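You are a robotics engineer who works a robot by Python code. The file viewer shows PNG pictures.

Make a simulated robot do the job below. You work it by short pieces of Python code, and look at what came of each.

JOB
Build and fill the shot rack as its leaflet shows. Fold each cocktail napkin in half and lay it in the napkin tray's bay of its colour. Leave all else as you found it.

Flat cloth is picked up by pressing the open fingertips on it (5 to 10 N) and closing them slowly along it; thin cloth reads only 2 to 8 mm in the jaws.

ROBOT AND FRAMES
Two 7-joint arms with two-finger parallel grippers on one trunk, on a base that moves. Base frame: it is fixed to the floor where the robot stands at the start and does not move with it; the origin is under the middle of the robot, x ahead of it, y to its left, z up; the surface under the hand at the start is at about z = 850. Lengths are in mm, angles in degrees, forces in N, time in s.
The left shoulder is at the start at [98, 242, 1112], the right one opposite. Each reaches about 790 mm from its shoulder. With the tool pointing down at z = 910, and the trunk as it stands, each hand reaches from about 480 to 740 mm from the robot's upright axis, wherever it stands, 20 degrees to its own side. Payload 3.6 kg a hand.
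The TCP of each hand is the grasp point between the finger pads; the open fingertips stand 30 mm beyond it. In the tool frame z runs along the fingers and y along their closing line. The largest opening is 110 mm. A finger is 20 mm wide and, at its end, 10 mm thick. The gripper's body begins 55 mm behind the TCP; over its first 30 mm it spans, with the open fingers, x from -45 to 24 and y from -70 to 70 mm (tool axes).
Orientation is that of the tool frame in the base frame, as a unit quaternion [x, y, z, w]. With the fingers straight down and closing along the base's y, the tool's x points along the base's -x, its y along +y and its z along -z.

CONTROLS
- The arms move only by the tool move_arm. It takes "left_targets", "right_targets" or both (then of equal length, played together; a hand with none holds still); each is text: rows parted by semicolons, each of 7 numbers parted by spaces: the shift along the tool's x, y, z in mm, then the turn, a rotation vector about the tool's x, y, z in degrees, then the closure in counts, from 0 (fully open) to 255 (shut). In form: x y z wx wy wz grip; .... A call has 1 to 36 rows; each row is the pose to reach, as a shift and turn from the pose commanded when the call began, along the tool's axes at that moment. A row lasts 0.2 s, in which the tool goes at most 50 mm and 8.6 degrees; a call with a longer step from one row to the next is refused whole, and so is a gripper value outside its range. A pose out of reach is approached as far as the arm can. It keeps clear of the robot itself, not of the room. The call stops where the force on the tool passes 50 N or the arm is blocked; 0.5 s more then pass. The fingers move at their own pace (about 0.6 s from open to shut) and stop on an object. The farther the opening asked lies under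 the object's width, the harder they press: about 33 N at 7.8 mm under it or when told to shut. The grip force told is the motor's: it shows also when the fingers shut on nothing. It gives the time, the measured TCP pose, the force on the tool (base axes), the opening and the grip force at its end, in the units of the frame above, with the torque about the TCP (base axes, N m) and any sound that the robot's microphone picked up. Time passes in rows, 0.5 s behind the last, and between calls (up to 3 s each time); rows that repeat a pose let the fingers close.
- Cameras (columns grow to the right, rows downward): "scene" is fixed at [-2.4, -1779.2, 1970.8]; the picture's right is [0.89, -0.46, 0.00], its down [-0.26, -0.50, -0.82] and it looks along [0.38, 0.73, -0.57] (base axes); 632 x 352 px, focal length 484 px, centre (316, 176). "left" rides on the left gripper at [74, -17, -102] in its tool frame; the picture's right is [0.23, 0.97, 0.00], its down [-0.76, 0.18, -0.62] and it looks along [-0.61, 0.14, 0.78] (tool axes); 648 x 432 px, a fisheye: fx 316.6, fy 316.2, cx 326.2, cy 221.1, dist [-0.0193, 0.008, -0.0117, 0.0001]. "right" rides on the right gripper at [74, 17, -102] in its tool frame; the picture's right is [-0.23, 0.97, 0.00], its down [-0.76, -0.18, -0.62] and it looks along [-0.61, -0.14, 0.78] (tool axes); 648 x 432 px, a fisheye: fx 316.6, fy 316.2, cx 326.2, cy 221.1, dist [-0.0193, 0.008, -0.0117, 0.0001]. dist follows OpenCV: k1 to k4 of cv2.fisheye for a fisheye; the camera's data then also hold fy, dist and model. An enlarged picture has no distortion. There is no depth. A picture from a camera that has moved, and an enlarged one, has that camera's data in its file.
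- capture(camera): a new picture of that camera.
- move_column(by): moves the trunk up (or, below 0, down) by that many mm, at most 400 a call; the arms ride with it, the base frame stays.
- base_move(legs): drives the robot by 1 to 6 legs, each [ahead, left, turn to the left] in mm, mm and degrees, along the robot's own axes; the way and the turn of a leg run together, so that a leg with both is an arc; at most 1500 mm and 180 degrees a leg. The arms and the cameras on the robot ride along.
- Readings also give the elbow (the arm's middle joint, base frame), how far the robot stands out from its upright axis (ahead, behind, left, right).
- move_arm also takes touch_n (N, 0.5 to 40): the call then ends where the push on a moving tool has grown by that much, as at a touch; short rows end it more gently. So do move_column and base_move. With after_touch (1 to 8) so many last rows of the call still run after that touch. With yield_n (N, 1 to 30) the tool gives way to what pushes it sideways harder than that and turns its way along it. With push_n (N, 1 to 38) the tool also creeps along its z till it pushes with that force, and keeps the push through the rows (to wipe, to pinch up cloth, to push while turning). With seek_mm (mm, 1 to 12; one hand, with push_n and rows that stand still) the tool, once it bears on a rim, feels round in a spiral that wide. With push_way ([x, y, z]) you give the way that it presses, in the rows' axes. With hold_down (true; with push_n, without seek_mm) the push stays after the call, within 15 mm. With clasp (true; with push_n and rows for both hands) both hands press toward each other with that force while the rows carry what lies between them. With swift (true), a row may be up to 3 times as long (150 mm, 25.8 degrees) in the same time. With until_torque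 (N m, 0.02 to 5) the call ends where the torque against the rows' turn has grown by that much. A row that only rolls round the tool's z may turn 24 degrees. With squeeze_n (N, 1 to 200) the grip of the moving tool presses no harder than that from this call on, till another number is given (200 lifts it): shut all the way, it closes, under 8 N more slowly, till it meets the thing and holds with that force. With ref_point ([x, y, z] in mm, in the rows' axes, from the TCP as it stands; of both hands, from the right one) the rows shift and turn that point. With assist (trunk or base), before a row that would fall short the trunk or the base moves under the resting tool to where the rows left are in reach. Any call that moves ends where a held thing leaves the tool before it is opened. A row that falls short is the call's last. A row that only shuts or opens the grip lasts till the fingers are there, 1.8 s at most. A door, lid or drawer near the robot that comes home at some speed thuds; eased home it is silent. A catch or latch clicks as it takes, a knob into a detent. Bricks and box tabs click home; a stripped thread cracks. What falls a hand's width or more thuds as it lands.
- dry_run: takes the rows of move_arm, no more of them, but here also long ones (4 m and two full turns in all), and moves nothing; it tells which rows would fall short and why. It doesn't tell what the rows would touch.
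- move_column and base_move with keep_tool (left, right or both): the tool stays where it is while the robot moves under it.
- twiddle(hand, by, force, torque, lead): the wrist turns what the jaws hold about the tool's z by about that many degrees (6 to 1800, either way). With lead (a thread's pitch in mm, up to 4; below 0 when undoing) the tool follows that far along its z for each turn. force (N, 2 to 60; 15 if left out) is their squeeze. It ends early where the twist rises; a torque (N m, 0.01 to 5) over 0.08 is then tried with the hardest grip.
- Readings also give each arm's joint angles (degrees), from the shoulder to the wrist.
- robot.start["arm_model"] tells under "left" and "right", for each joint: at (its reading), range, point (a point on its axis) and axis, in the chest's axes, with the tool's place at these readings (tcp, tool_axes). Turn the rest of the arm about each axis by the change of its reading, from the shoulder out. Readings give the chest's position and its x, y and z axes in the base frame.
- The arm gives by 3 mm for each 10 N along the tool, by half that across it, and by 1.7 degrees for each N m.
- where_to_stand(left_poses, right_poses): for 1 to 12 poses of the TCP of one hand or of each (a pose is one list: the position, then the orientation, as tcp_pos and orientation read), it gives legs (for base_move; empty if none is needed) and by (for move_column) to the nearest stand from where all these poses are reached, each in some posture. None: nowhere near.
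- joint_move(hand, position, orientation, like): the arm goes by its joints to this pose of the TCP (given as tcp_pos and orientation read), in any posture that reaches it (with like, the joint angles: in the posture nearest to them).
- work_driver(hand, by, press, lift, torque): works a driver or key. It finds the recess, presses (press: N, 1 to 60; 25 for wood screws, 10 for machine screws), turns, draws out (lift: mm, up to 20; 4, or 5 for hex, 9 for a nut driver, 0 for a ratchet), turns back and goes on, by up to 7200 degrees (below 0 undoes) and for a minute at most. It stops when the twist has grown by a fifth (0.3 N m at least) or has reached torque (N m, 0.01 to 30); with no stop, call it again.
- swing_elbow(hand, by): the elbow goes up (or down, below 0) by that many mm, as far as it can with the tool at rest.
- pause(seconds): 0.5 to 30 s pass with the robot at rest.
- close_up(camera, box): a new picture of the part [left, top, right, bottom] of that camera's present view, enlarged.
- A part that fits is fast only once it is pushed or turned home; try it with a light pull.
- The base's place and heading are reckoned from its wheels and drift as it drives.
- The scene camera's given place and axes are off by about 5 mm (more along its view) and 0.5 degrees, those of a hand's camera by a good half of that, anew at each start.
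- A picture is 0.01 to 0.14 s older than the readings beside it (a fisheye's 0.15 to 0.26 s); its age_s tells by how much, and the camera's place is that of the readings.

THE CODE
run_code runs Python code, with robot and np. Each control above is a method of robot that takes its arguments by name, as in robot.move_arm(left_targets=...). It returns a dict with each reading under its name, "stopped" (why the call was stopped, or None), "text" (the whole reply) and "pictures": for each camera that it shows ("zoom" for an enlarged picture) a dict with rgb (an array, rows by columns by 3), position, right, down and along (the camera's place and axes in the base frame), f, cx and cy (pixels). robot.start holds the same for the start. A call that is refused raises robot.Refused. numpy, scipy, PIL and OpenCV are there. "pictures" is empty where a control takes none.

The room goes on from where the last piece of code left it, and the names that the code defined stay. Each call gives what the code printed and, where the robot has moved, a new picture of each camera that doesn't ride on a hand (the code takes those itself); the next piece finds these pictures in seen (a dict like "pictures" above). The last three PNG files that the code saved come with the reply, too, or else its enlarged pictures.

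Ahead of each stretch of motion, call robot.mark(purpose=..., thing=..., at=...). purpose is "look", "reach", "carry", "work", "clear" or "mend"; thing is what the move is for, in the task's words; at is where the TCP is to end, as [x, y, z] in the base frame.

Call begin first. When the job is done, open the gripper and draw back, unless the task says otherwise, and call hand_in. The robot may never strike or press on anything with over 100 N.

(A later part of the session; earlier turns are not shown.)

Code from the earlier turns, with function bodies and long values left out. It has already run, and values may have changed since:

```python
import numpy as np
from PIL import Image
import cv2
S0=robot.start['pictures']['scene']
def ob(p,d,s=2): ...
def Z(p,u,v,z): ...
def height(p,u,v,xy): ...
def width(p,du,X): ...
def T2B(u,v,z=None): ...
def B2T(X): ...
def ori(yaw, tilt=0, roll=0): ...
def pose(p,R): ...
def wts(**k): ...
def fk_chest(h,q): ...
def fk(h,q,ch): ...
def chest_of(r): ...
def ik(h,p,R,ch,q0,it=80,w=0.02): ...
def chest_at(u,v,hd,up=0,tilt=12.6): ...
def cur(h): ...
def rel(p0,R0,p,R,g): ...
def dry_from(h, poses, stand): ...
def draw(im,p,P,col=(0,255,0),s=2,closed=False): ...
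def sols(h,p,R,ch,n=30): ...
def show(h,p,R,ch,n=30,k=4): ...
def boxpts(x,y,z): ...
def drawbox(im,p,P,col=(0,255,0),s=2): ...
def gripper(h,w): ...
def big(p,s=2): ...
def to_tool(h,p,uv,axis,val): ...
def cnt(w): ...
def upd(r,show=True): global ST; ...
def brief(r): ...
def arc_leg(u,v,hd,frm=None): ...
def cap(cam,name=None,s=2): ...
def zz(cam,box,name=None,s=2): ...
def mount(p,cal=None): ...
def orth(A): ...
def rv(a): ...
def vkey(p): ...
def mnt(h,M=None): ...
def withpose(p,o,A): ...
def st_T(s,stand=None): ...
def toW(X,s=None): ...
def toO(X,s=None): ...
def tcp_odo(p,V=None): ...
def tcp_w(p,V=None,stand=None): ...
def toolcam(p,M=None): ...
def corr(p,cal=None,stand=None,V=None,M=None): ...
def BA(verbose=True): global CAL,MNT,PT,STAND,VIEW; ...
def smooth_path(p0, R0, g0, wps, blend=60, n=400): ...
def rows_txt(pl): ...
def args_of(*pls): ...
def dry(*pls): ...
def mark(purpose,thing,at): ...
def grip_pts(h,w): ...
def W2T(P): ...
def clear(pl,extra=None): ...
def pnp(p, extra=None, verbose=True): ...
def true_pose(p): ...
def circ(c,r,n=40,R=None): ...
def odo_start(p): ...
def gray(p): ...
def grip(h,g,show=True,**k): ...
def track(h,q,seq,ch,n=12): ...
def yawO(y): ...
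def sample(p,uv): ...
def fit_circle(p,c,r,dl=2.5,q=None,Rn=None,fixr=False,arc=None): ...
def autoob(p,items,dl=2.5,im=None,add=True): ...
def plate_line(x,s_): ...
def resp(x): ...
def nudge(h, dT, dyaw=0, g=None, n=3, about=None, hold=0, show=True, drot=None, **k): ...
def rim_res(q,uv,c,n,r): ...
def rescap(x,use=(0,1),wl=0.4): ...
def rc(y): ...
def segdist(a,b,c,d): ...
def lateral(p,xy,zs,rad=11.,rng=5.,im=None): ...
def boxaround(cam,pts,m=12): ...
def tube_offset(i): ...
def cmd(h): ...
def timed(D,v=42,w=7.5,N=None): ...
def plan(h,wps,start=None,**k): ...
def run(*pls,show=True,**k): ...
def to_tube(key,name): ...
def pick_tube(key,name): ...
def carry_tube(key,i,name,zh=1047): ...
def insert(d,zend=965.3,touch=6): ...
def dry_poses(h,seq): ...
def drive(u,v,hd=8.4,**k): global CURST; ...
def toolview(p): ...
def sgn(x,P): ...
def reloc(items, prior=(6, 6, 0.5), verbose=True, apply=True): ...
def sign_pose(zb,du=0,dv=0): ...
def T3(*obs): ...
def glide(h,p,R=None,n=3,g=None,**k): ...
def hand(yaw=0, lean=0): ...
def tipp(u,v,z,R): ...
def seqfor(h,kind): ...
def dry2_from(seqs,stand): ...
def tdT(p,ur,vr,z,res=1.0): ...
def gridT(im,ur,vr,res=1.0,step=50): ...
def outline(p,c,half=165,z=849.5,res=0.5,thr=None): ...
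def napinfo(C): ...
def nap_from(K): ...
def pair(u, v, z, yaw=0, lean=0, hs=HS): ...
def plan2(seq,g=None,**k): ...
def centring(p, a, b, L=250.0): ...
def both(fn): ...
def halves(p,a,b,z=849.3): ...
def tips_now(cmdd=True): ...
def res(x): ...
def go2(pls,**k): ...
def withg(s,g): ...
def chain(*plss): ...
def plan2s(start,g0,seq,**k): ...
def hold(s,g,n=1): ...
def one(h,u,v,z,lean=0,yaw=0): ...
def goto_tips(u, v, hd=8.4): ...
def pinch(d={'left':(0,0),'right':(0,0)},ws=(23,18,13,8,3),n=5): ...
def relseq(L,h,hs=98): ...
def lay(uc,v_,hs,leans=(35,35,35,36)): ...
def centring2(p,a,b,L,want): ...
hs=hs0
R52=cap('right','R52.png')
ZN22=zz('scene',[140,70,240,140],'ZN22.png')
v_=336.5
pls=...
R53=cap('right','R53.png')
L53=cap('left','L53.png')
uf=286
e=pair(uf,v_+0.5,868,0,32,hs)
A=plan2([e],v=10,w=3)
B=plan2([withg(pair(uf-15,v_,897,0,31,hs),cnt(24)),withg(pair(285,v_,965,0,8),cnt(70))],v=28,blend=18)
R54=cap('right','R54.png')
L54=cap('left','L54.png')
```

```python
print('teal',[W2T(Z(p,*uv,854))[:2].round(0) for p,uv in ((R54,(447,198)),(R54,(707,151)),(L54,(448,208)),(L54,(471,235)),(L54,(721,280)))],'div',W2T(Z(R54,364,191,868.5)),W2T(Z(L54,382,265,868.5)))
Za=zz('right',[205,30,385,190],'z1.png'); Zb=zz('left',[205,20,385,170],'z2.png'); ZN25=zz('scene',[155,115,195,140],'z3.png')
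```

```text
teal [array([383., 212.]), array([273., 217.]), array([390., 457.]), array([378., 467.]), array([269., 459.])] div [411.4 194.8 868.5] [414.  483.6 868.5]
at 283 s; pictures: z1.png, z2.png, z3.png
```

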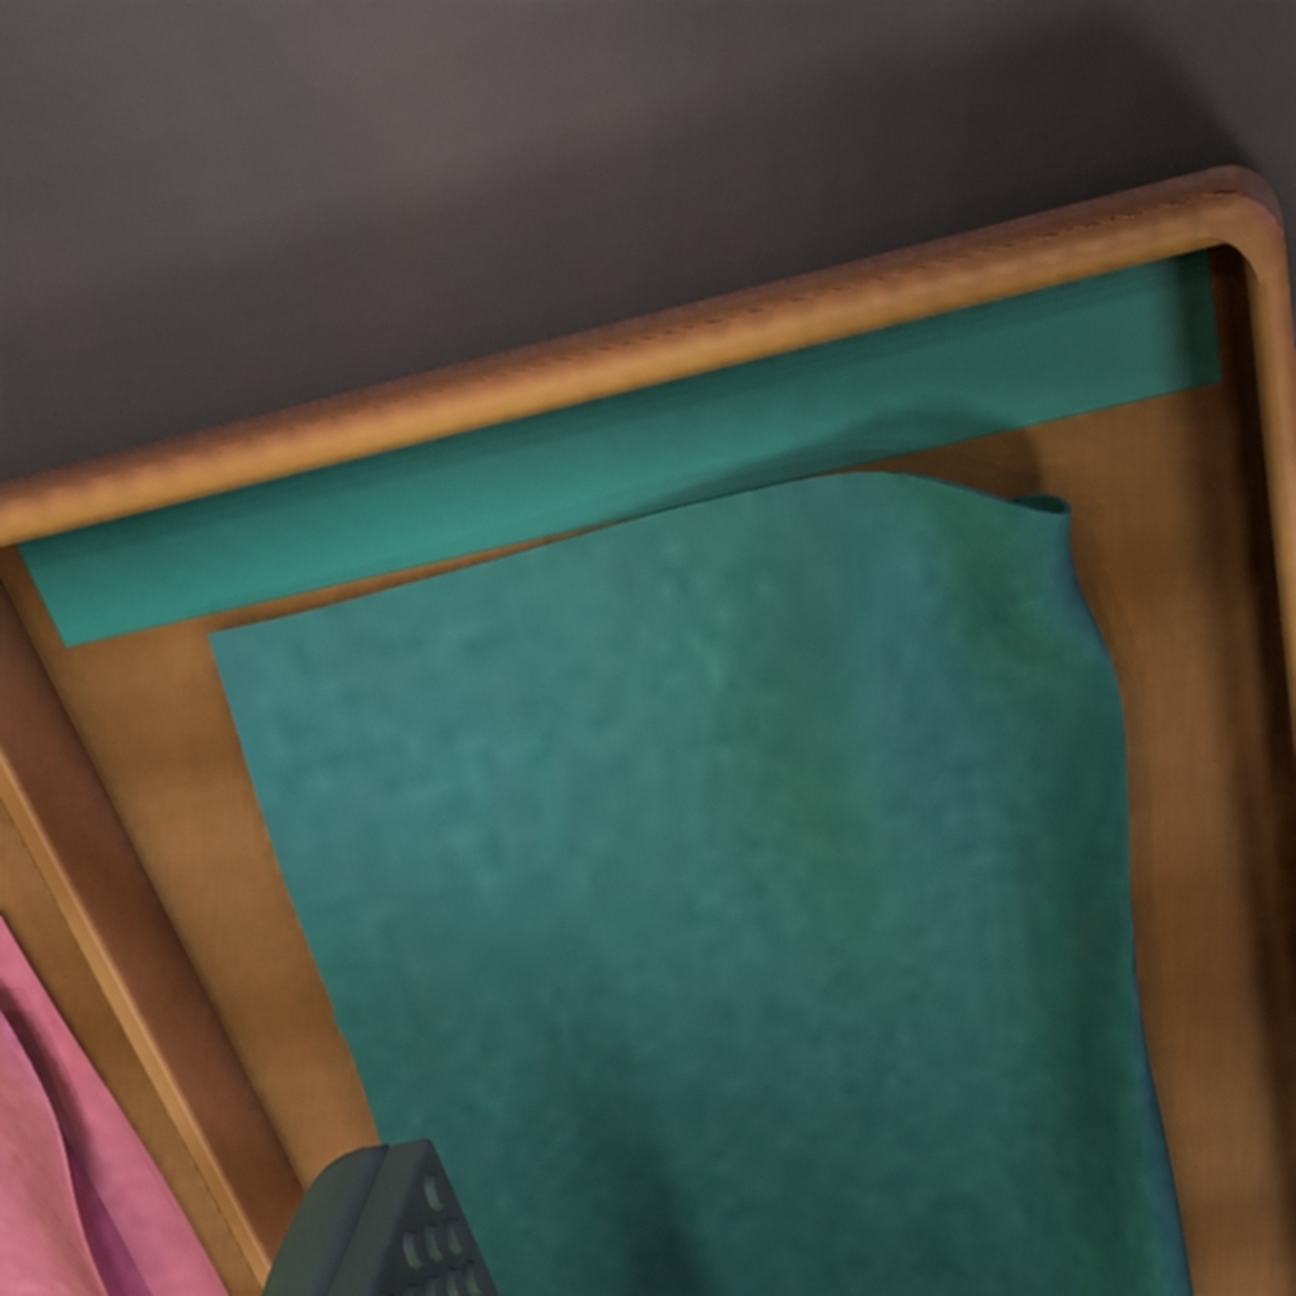

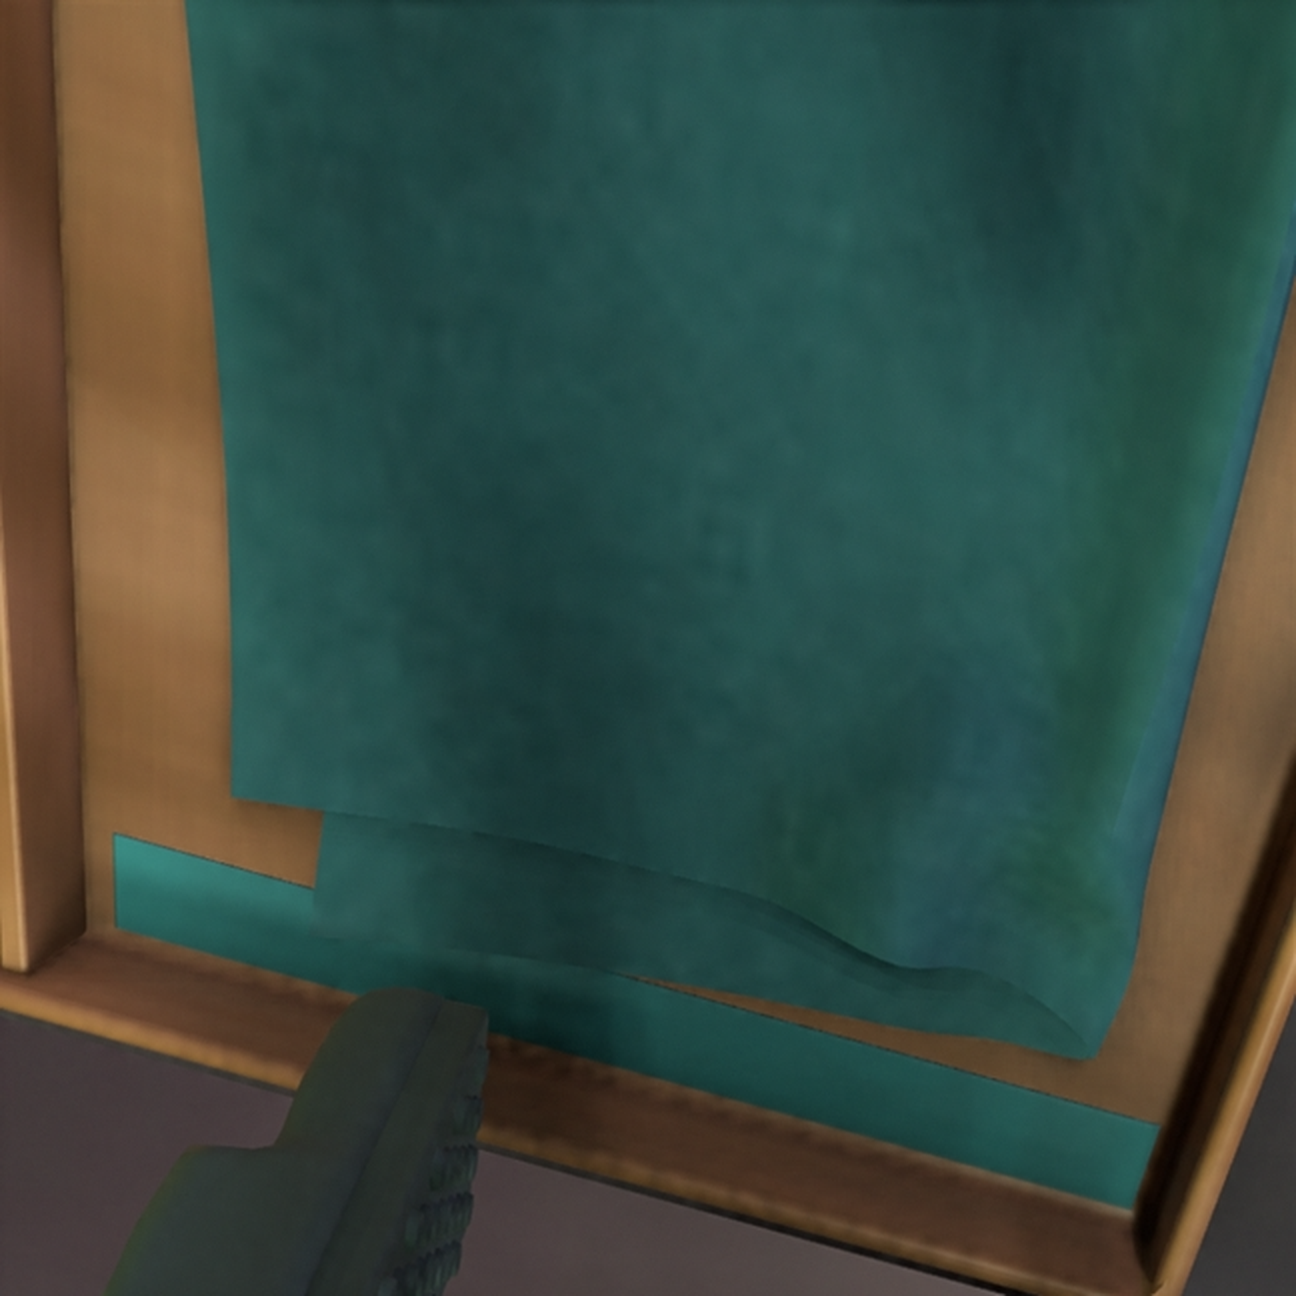

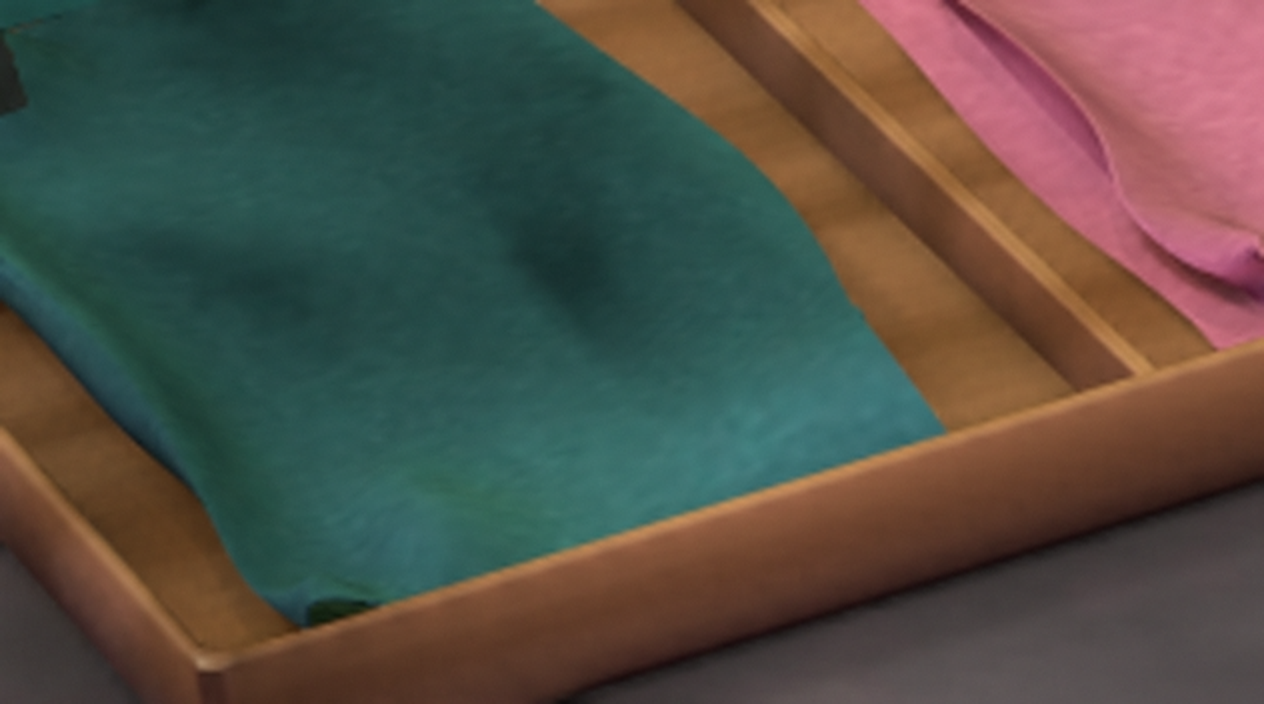

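```python
Zc=zz('left',[80,0,220,140],'z1.png'); Zd=zz('right',[95,90,245,260],'z2.png'); ZN26=zz('scene',[170,95,230,133],'z3.png')
```

```text
at 283 s; pictures: z1.png, z2.png, z3.png
```

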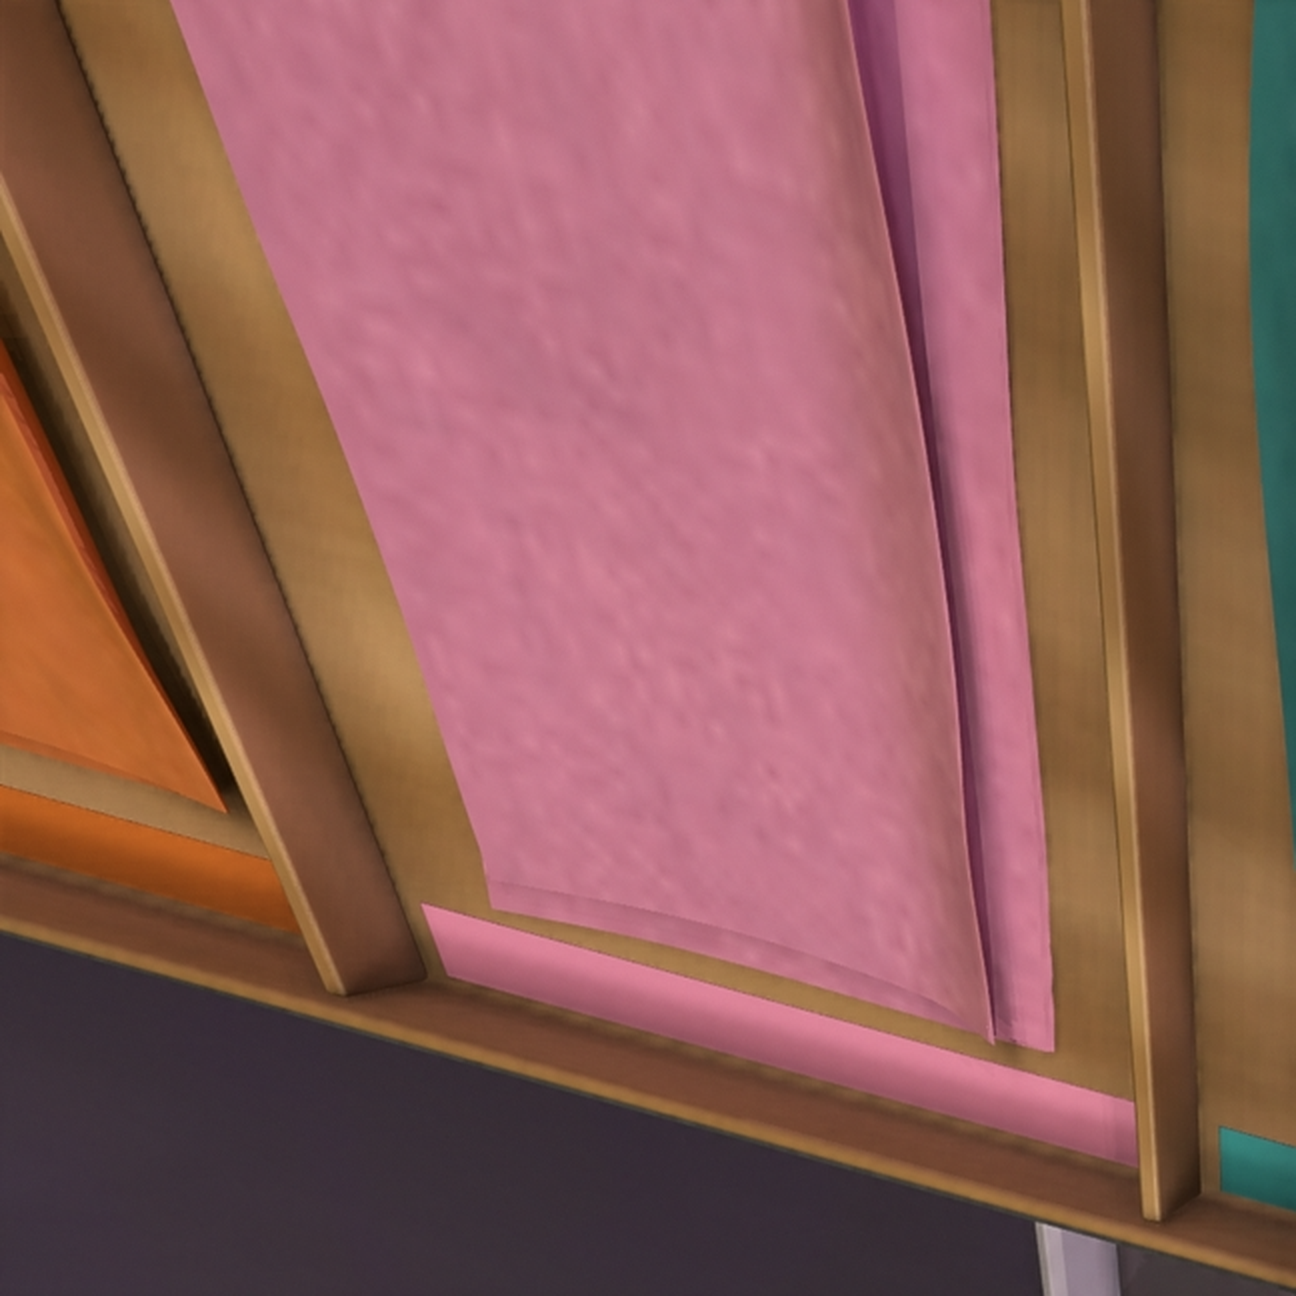

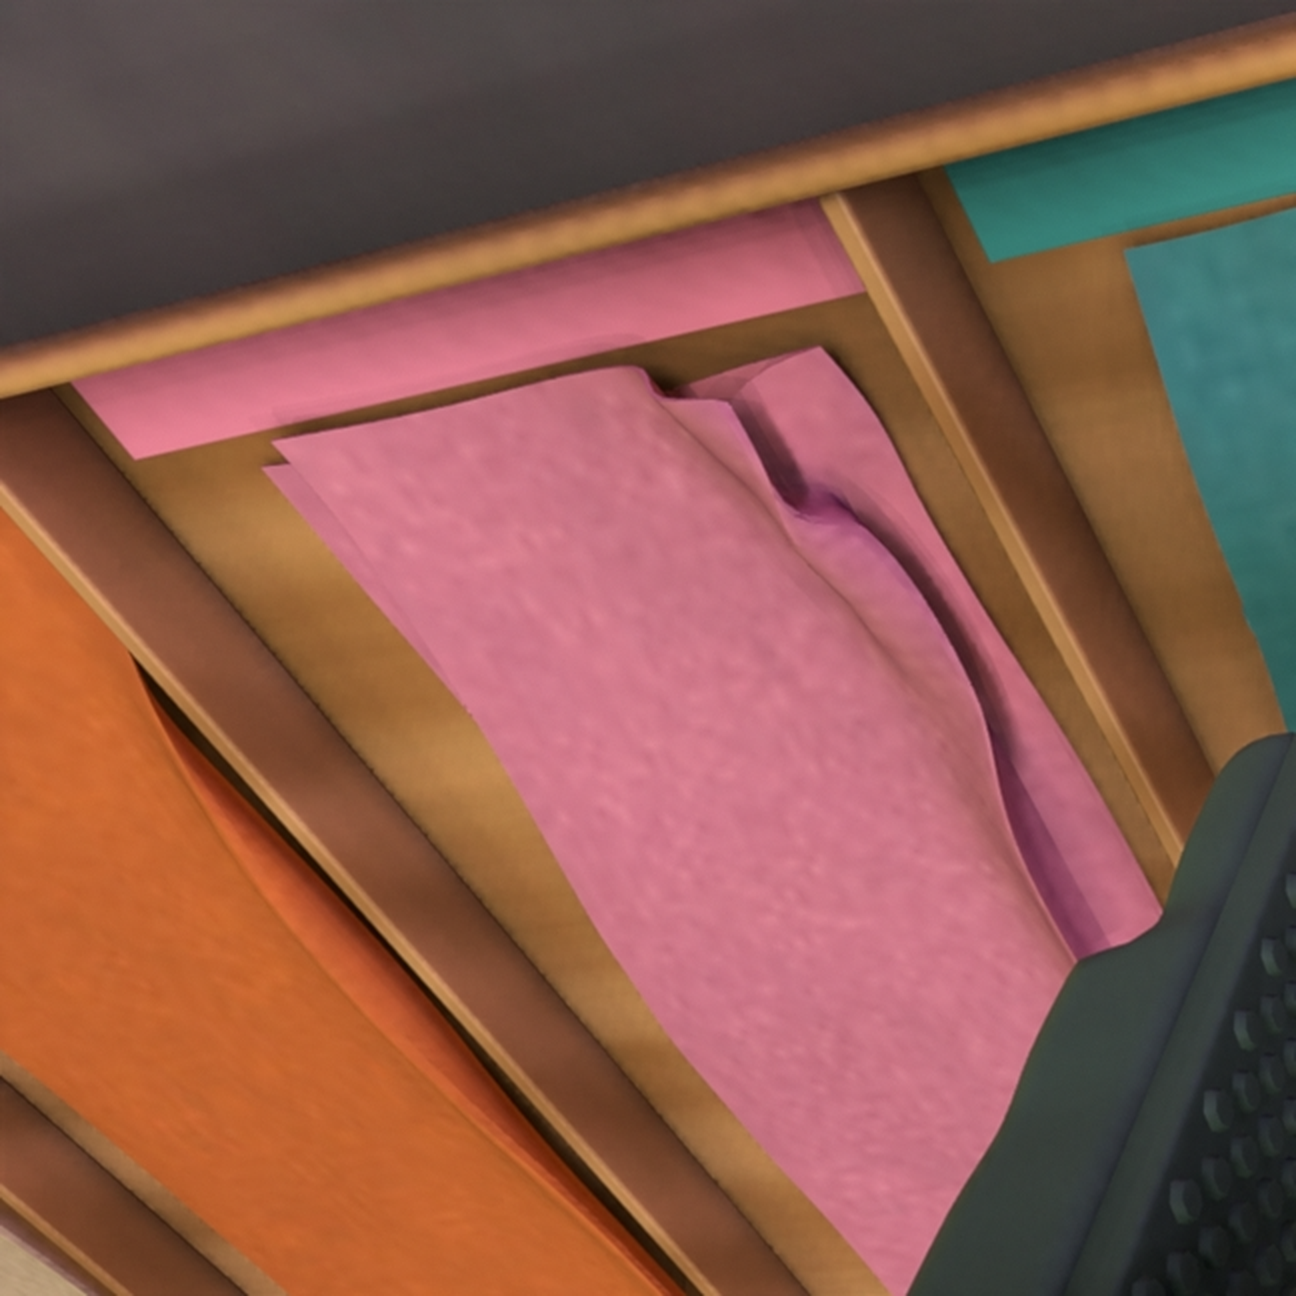

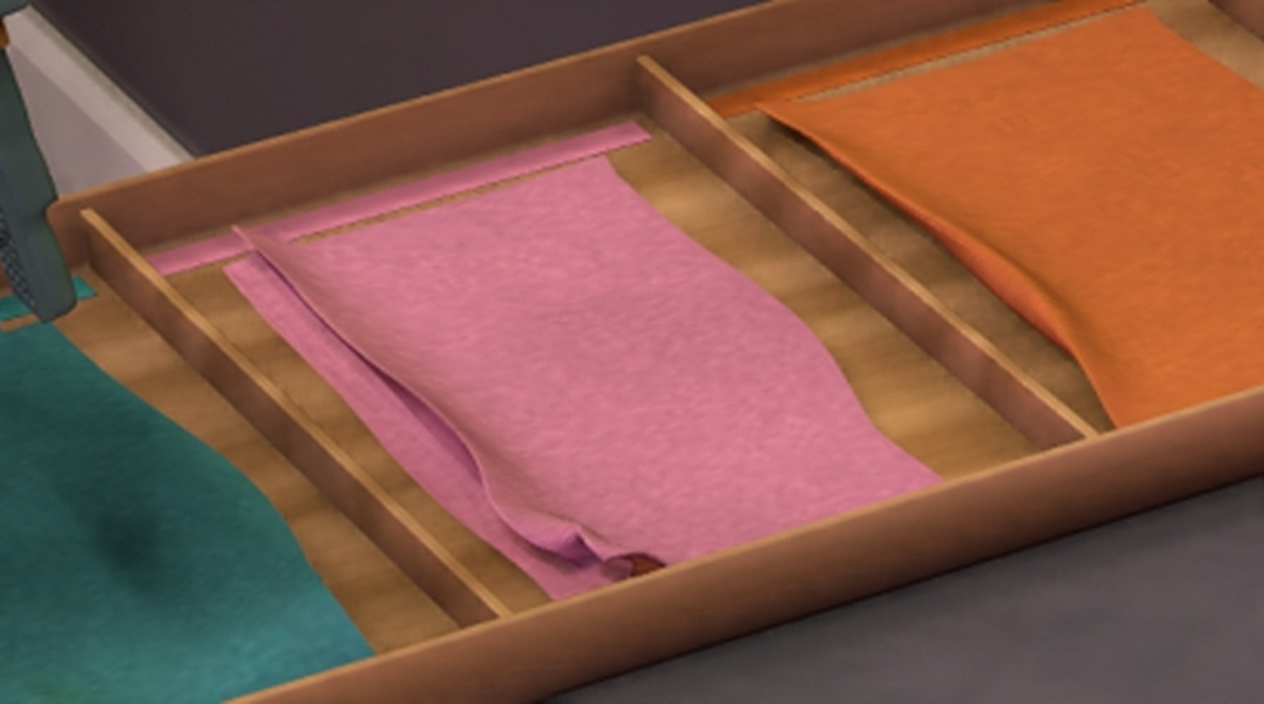

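```python
for nm,(p,a),b_ in (('B left',(Zc,(992,1045)),(233,226)),('A left',(Zc,(1054,1051)),(223,267)),('B right',(Zd,(730,402)),(612,570)),('B bump',(Zd,(785,503)),(578,532))):
    X,e=T3((p,a),(ZN26,b_)); print(nm,W2T(X),e)
S30=cap('scene')
a=np.asarray(S0['rgb']); b_=np.asarray(S30['rgb'])
Image.fromarray(np.vstack([cv2.resize(a,None,fx=2,fy=2,interpolation=cv2.INTER_CUBIC),cv2.resize(b_,None,fx=2,fy=2,interpolation=cv2.INTER_CUBIC)]).astype(np.uint8)).save('cmp.png')
zz('scene',[262,200,372,310],'z2.png'); zz('scene',[130,72,295,150],'z3.png')
```

```text
B left [445.7 460.  864.2] [0.4, 0.4]
A left [441.6 462.9 851.6] [0.2, 0.2]
B right [448.5 217.9 862.4] [0.6, 0.6]
B bump [445.8 231.9 867.5] [1.2, 1.2]
at 283 s; pictures: cmp.png, z2.png, z3.png
```

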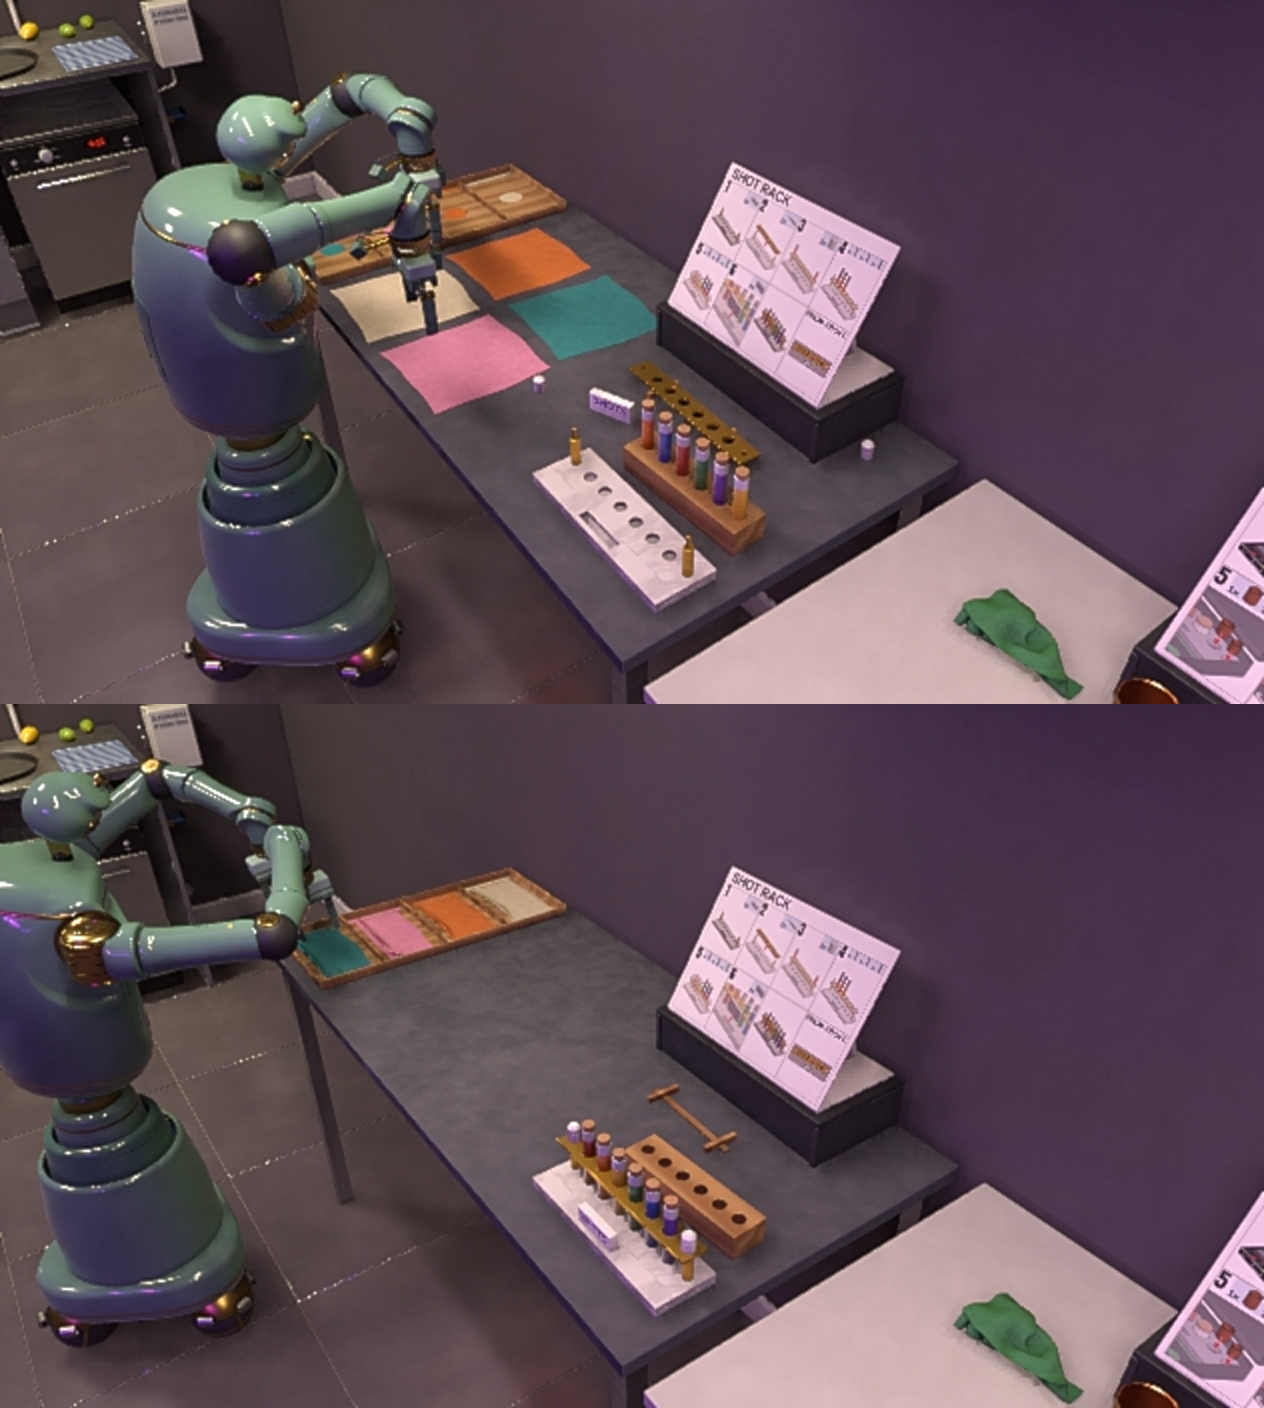

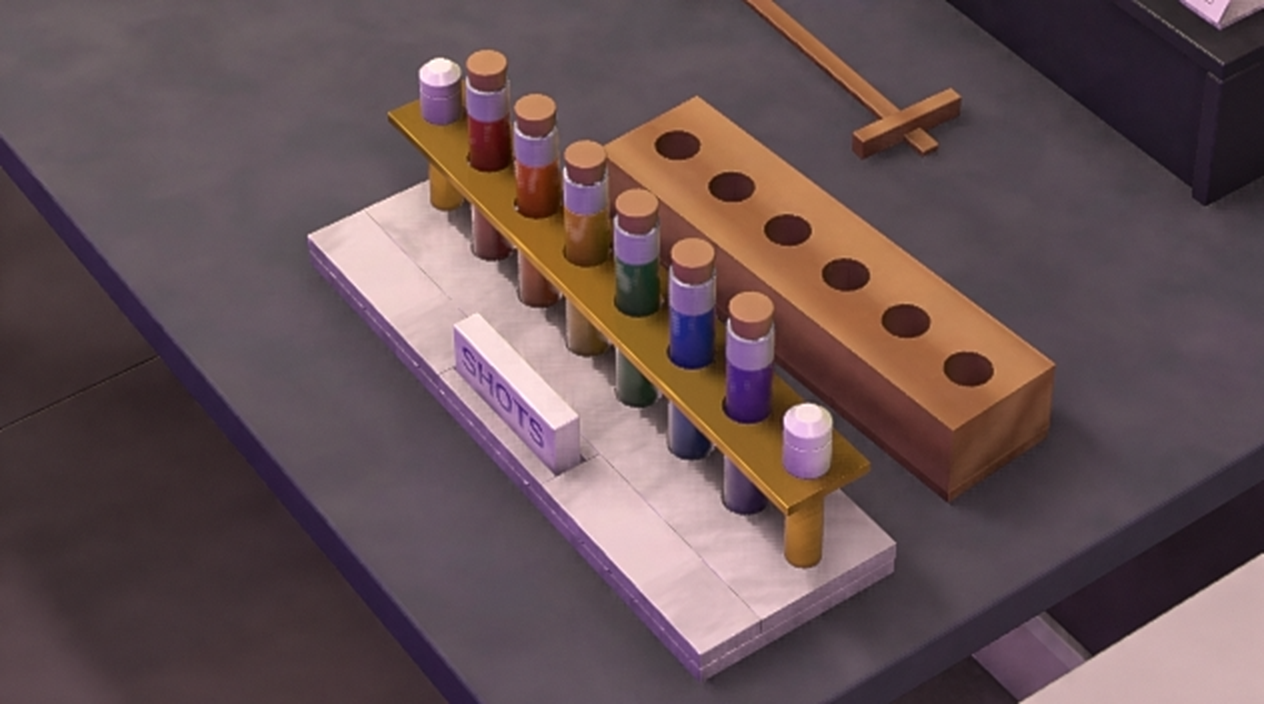

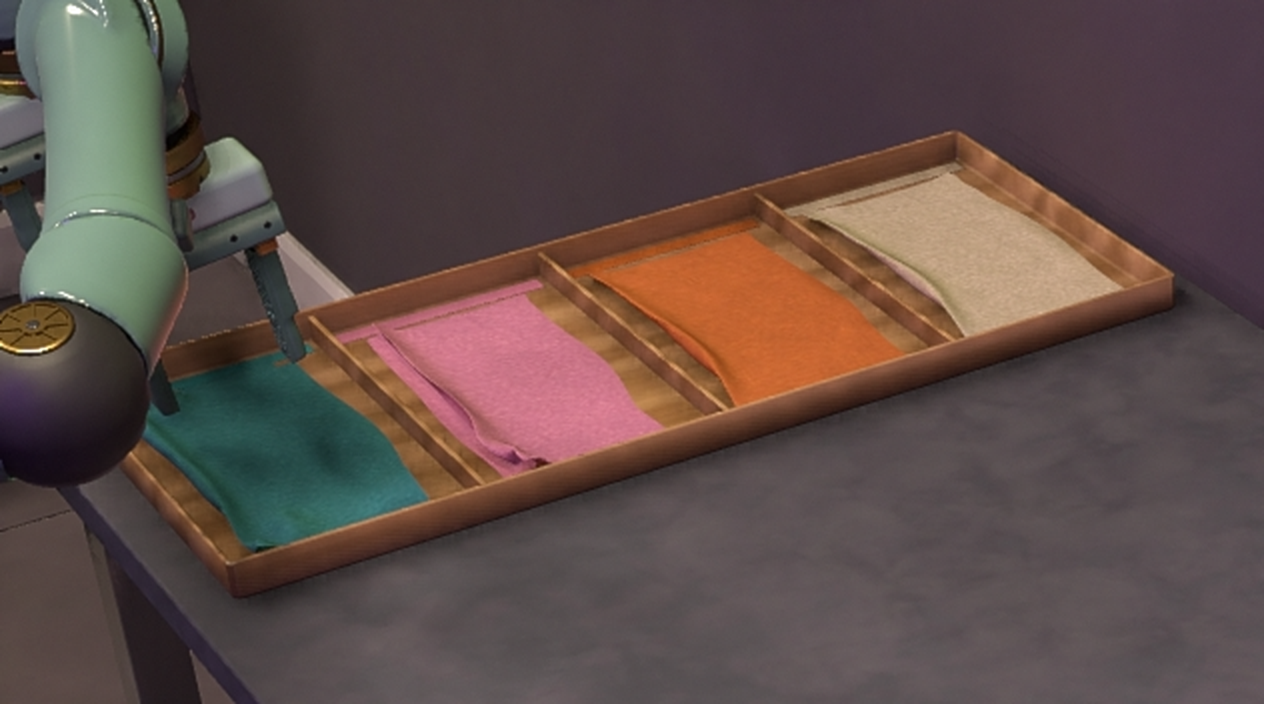

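```python
s_=withg(pair(245,v_+8,1035,0,10,125),0)
mark('clear','draw both hands back from the napkin tray',s_['right'][0])
r=go2(plan2([s_],v=28))
zz('scene',[130,72,295,150],'z3.png')
```

```text
dry (6 rows): every row is in reach
t 284.3 stopped None
 left T[ 238.2  475.3 1063.7] yaw 90.9 tilt -0.2 roll -10.1 F[-0.2  0.1 -0.4] w 108.8 gf 0.0 q [ 137   31 -108  106 -100   96  -49]
 right T[ 243.4  225.3 1063.6] yaw 91.2 tilt 0.4 roll -9.9 F[-0.1  1.  -0.4] w 109.0 gf 0.0 q [ 111   33  -75  106  140 -130   30]
 left joints allow a turn about the tool's z of: [120.0, -250.0] | right joints allow a turn about the tool's z of: [200.0, -220.0]
at 284 s; pictures: scene, z3.png
```

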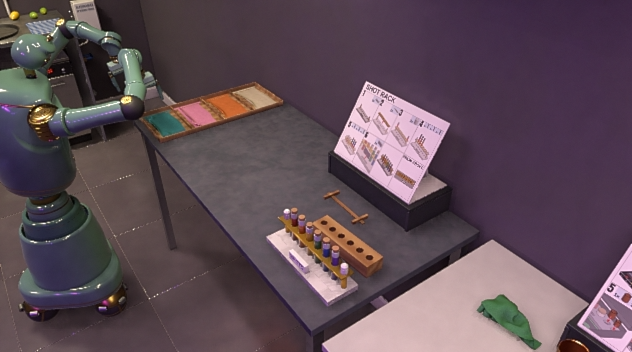

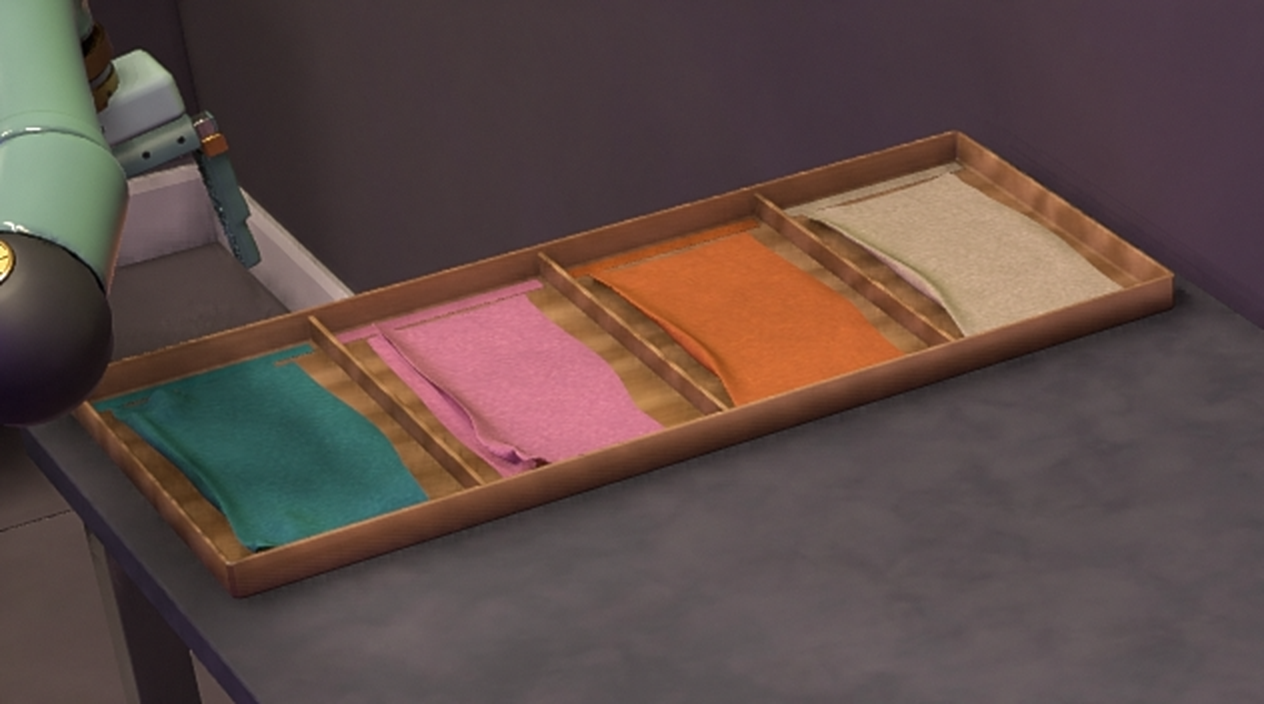

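Request:
hand_in()

```text
Handed in.
```

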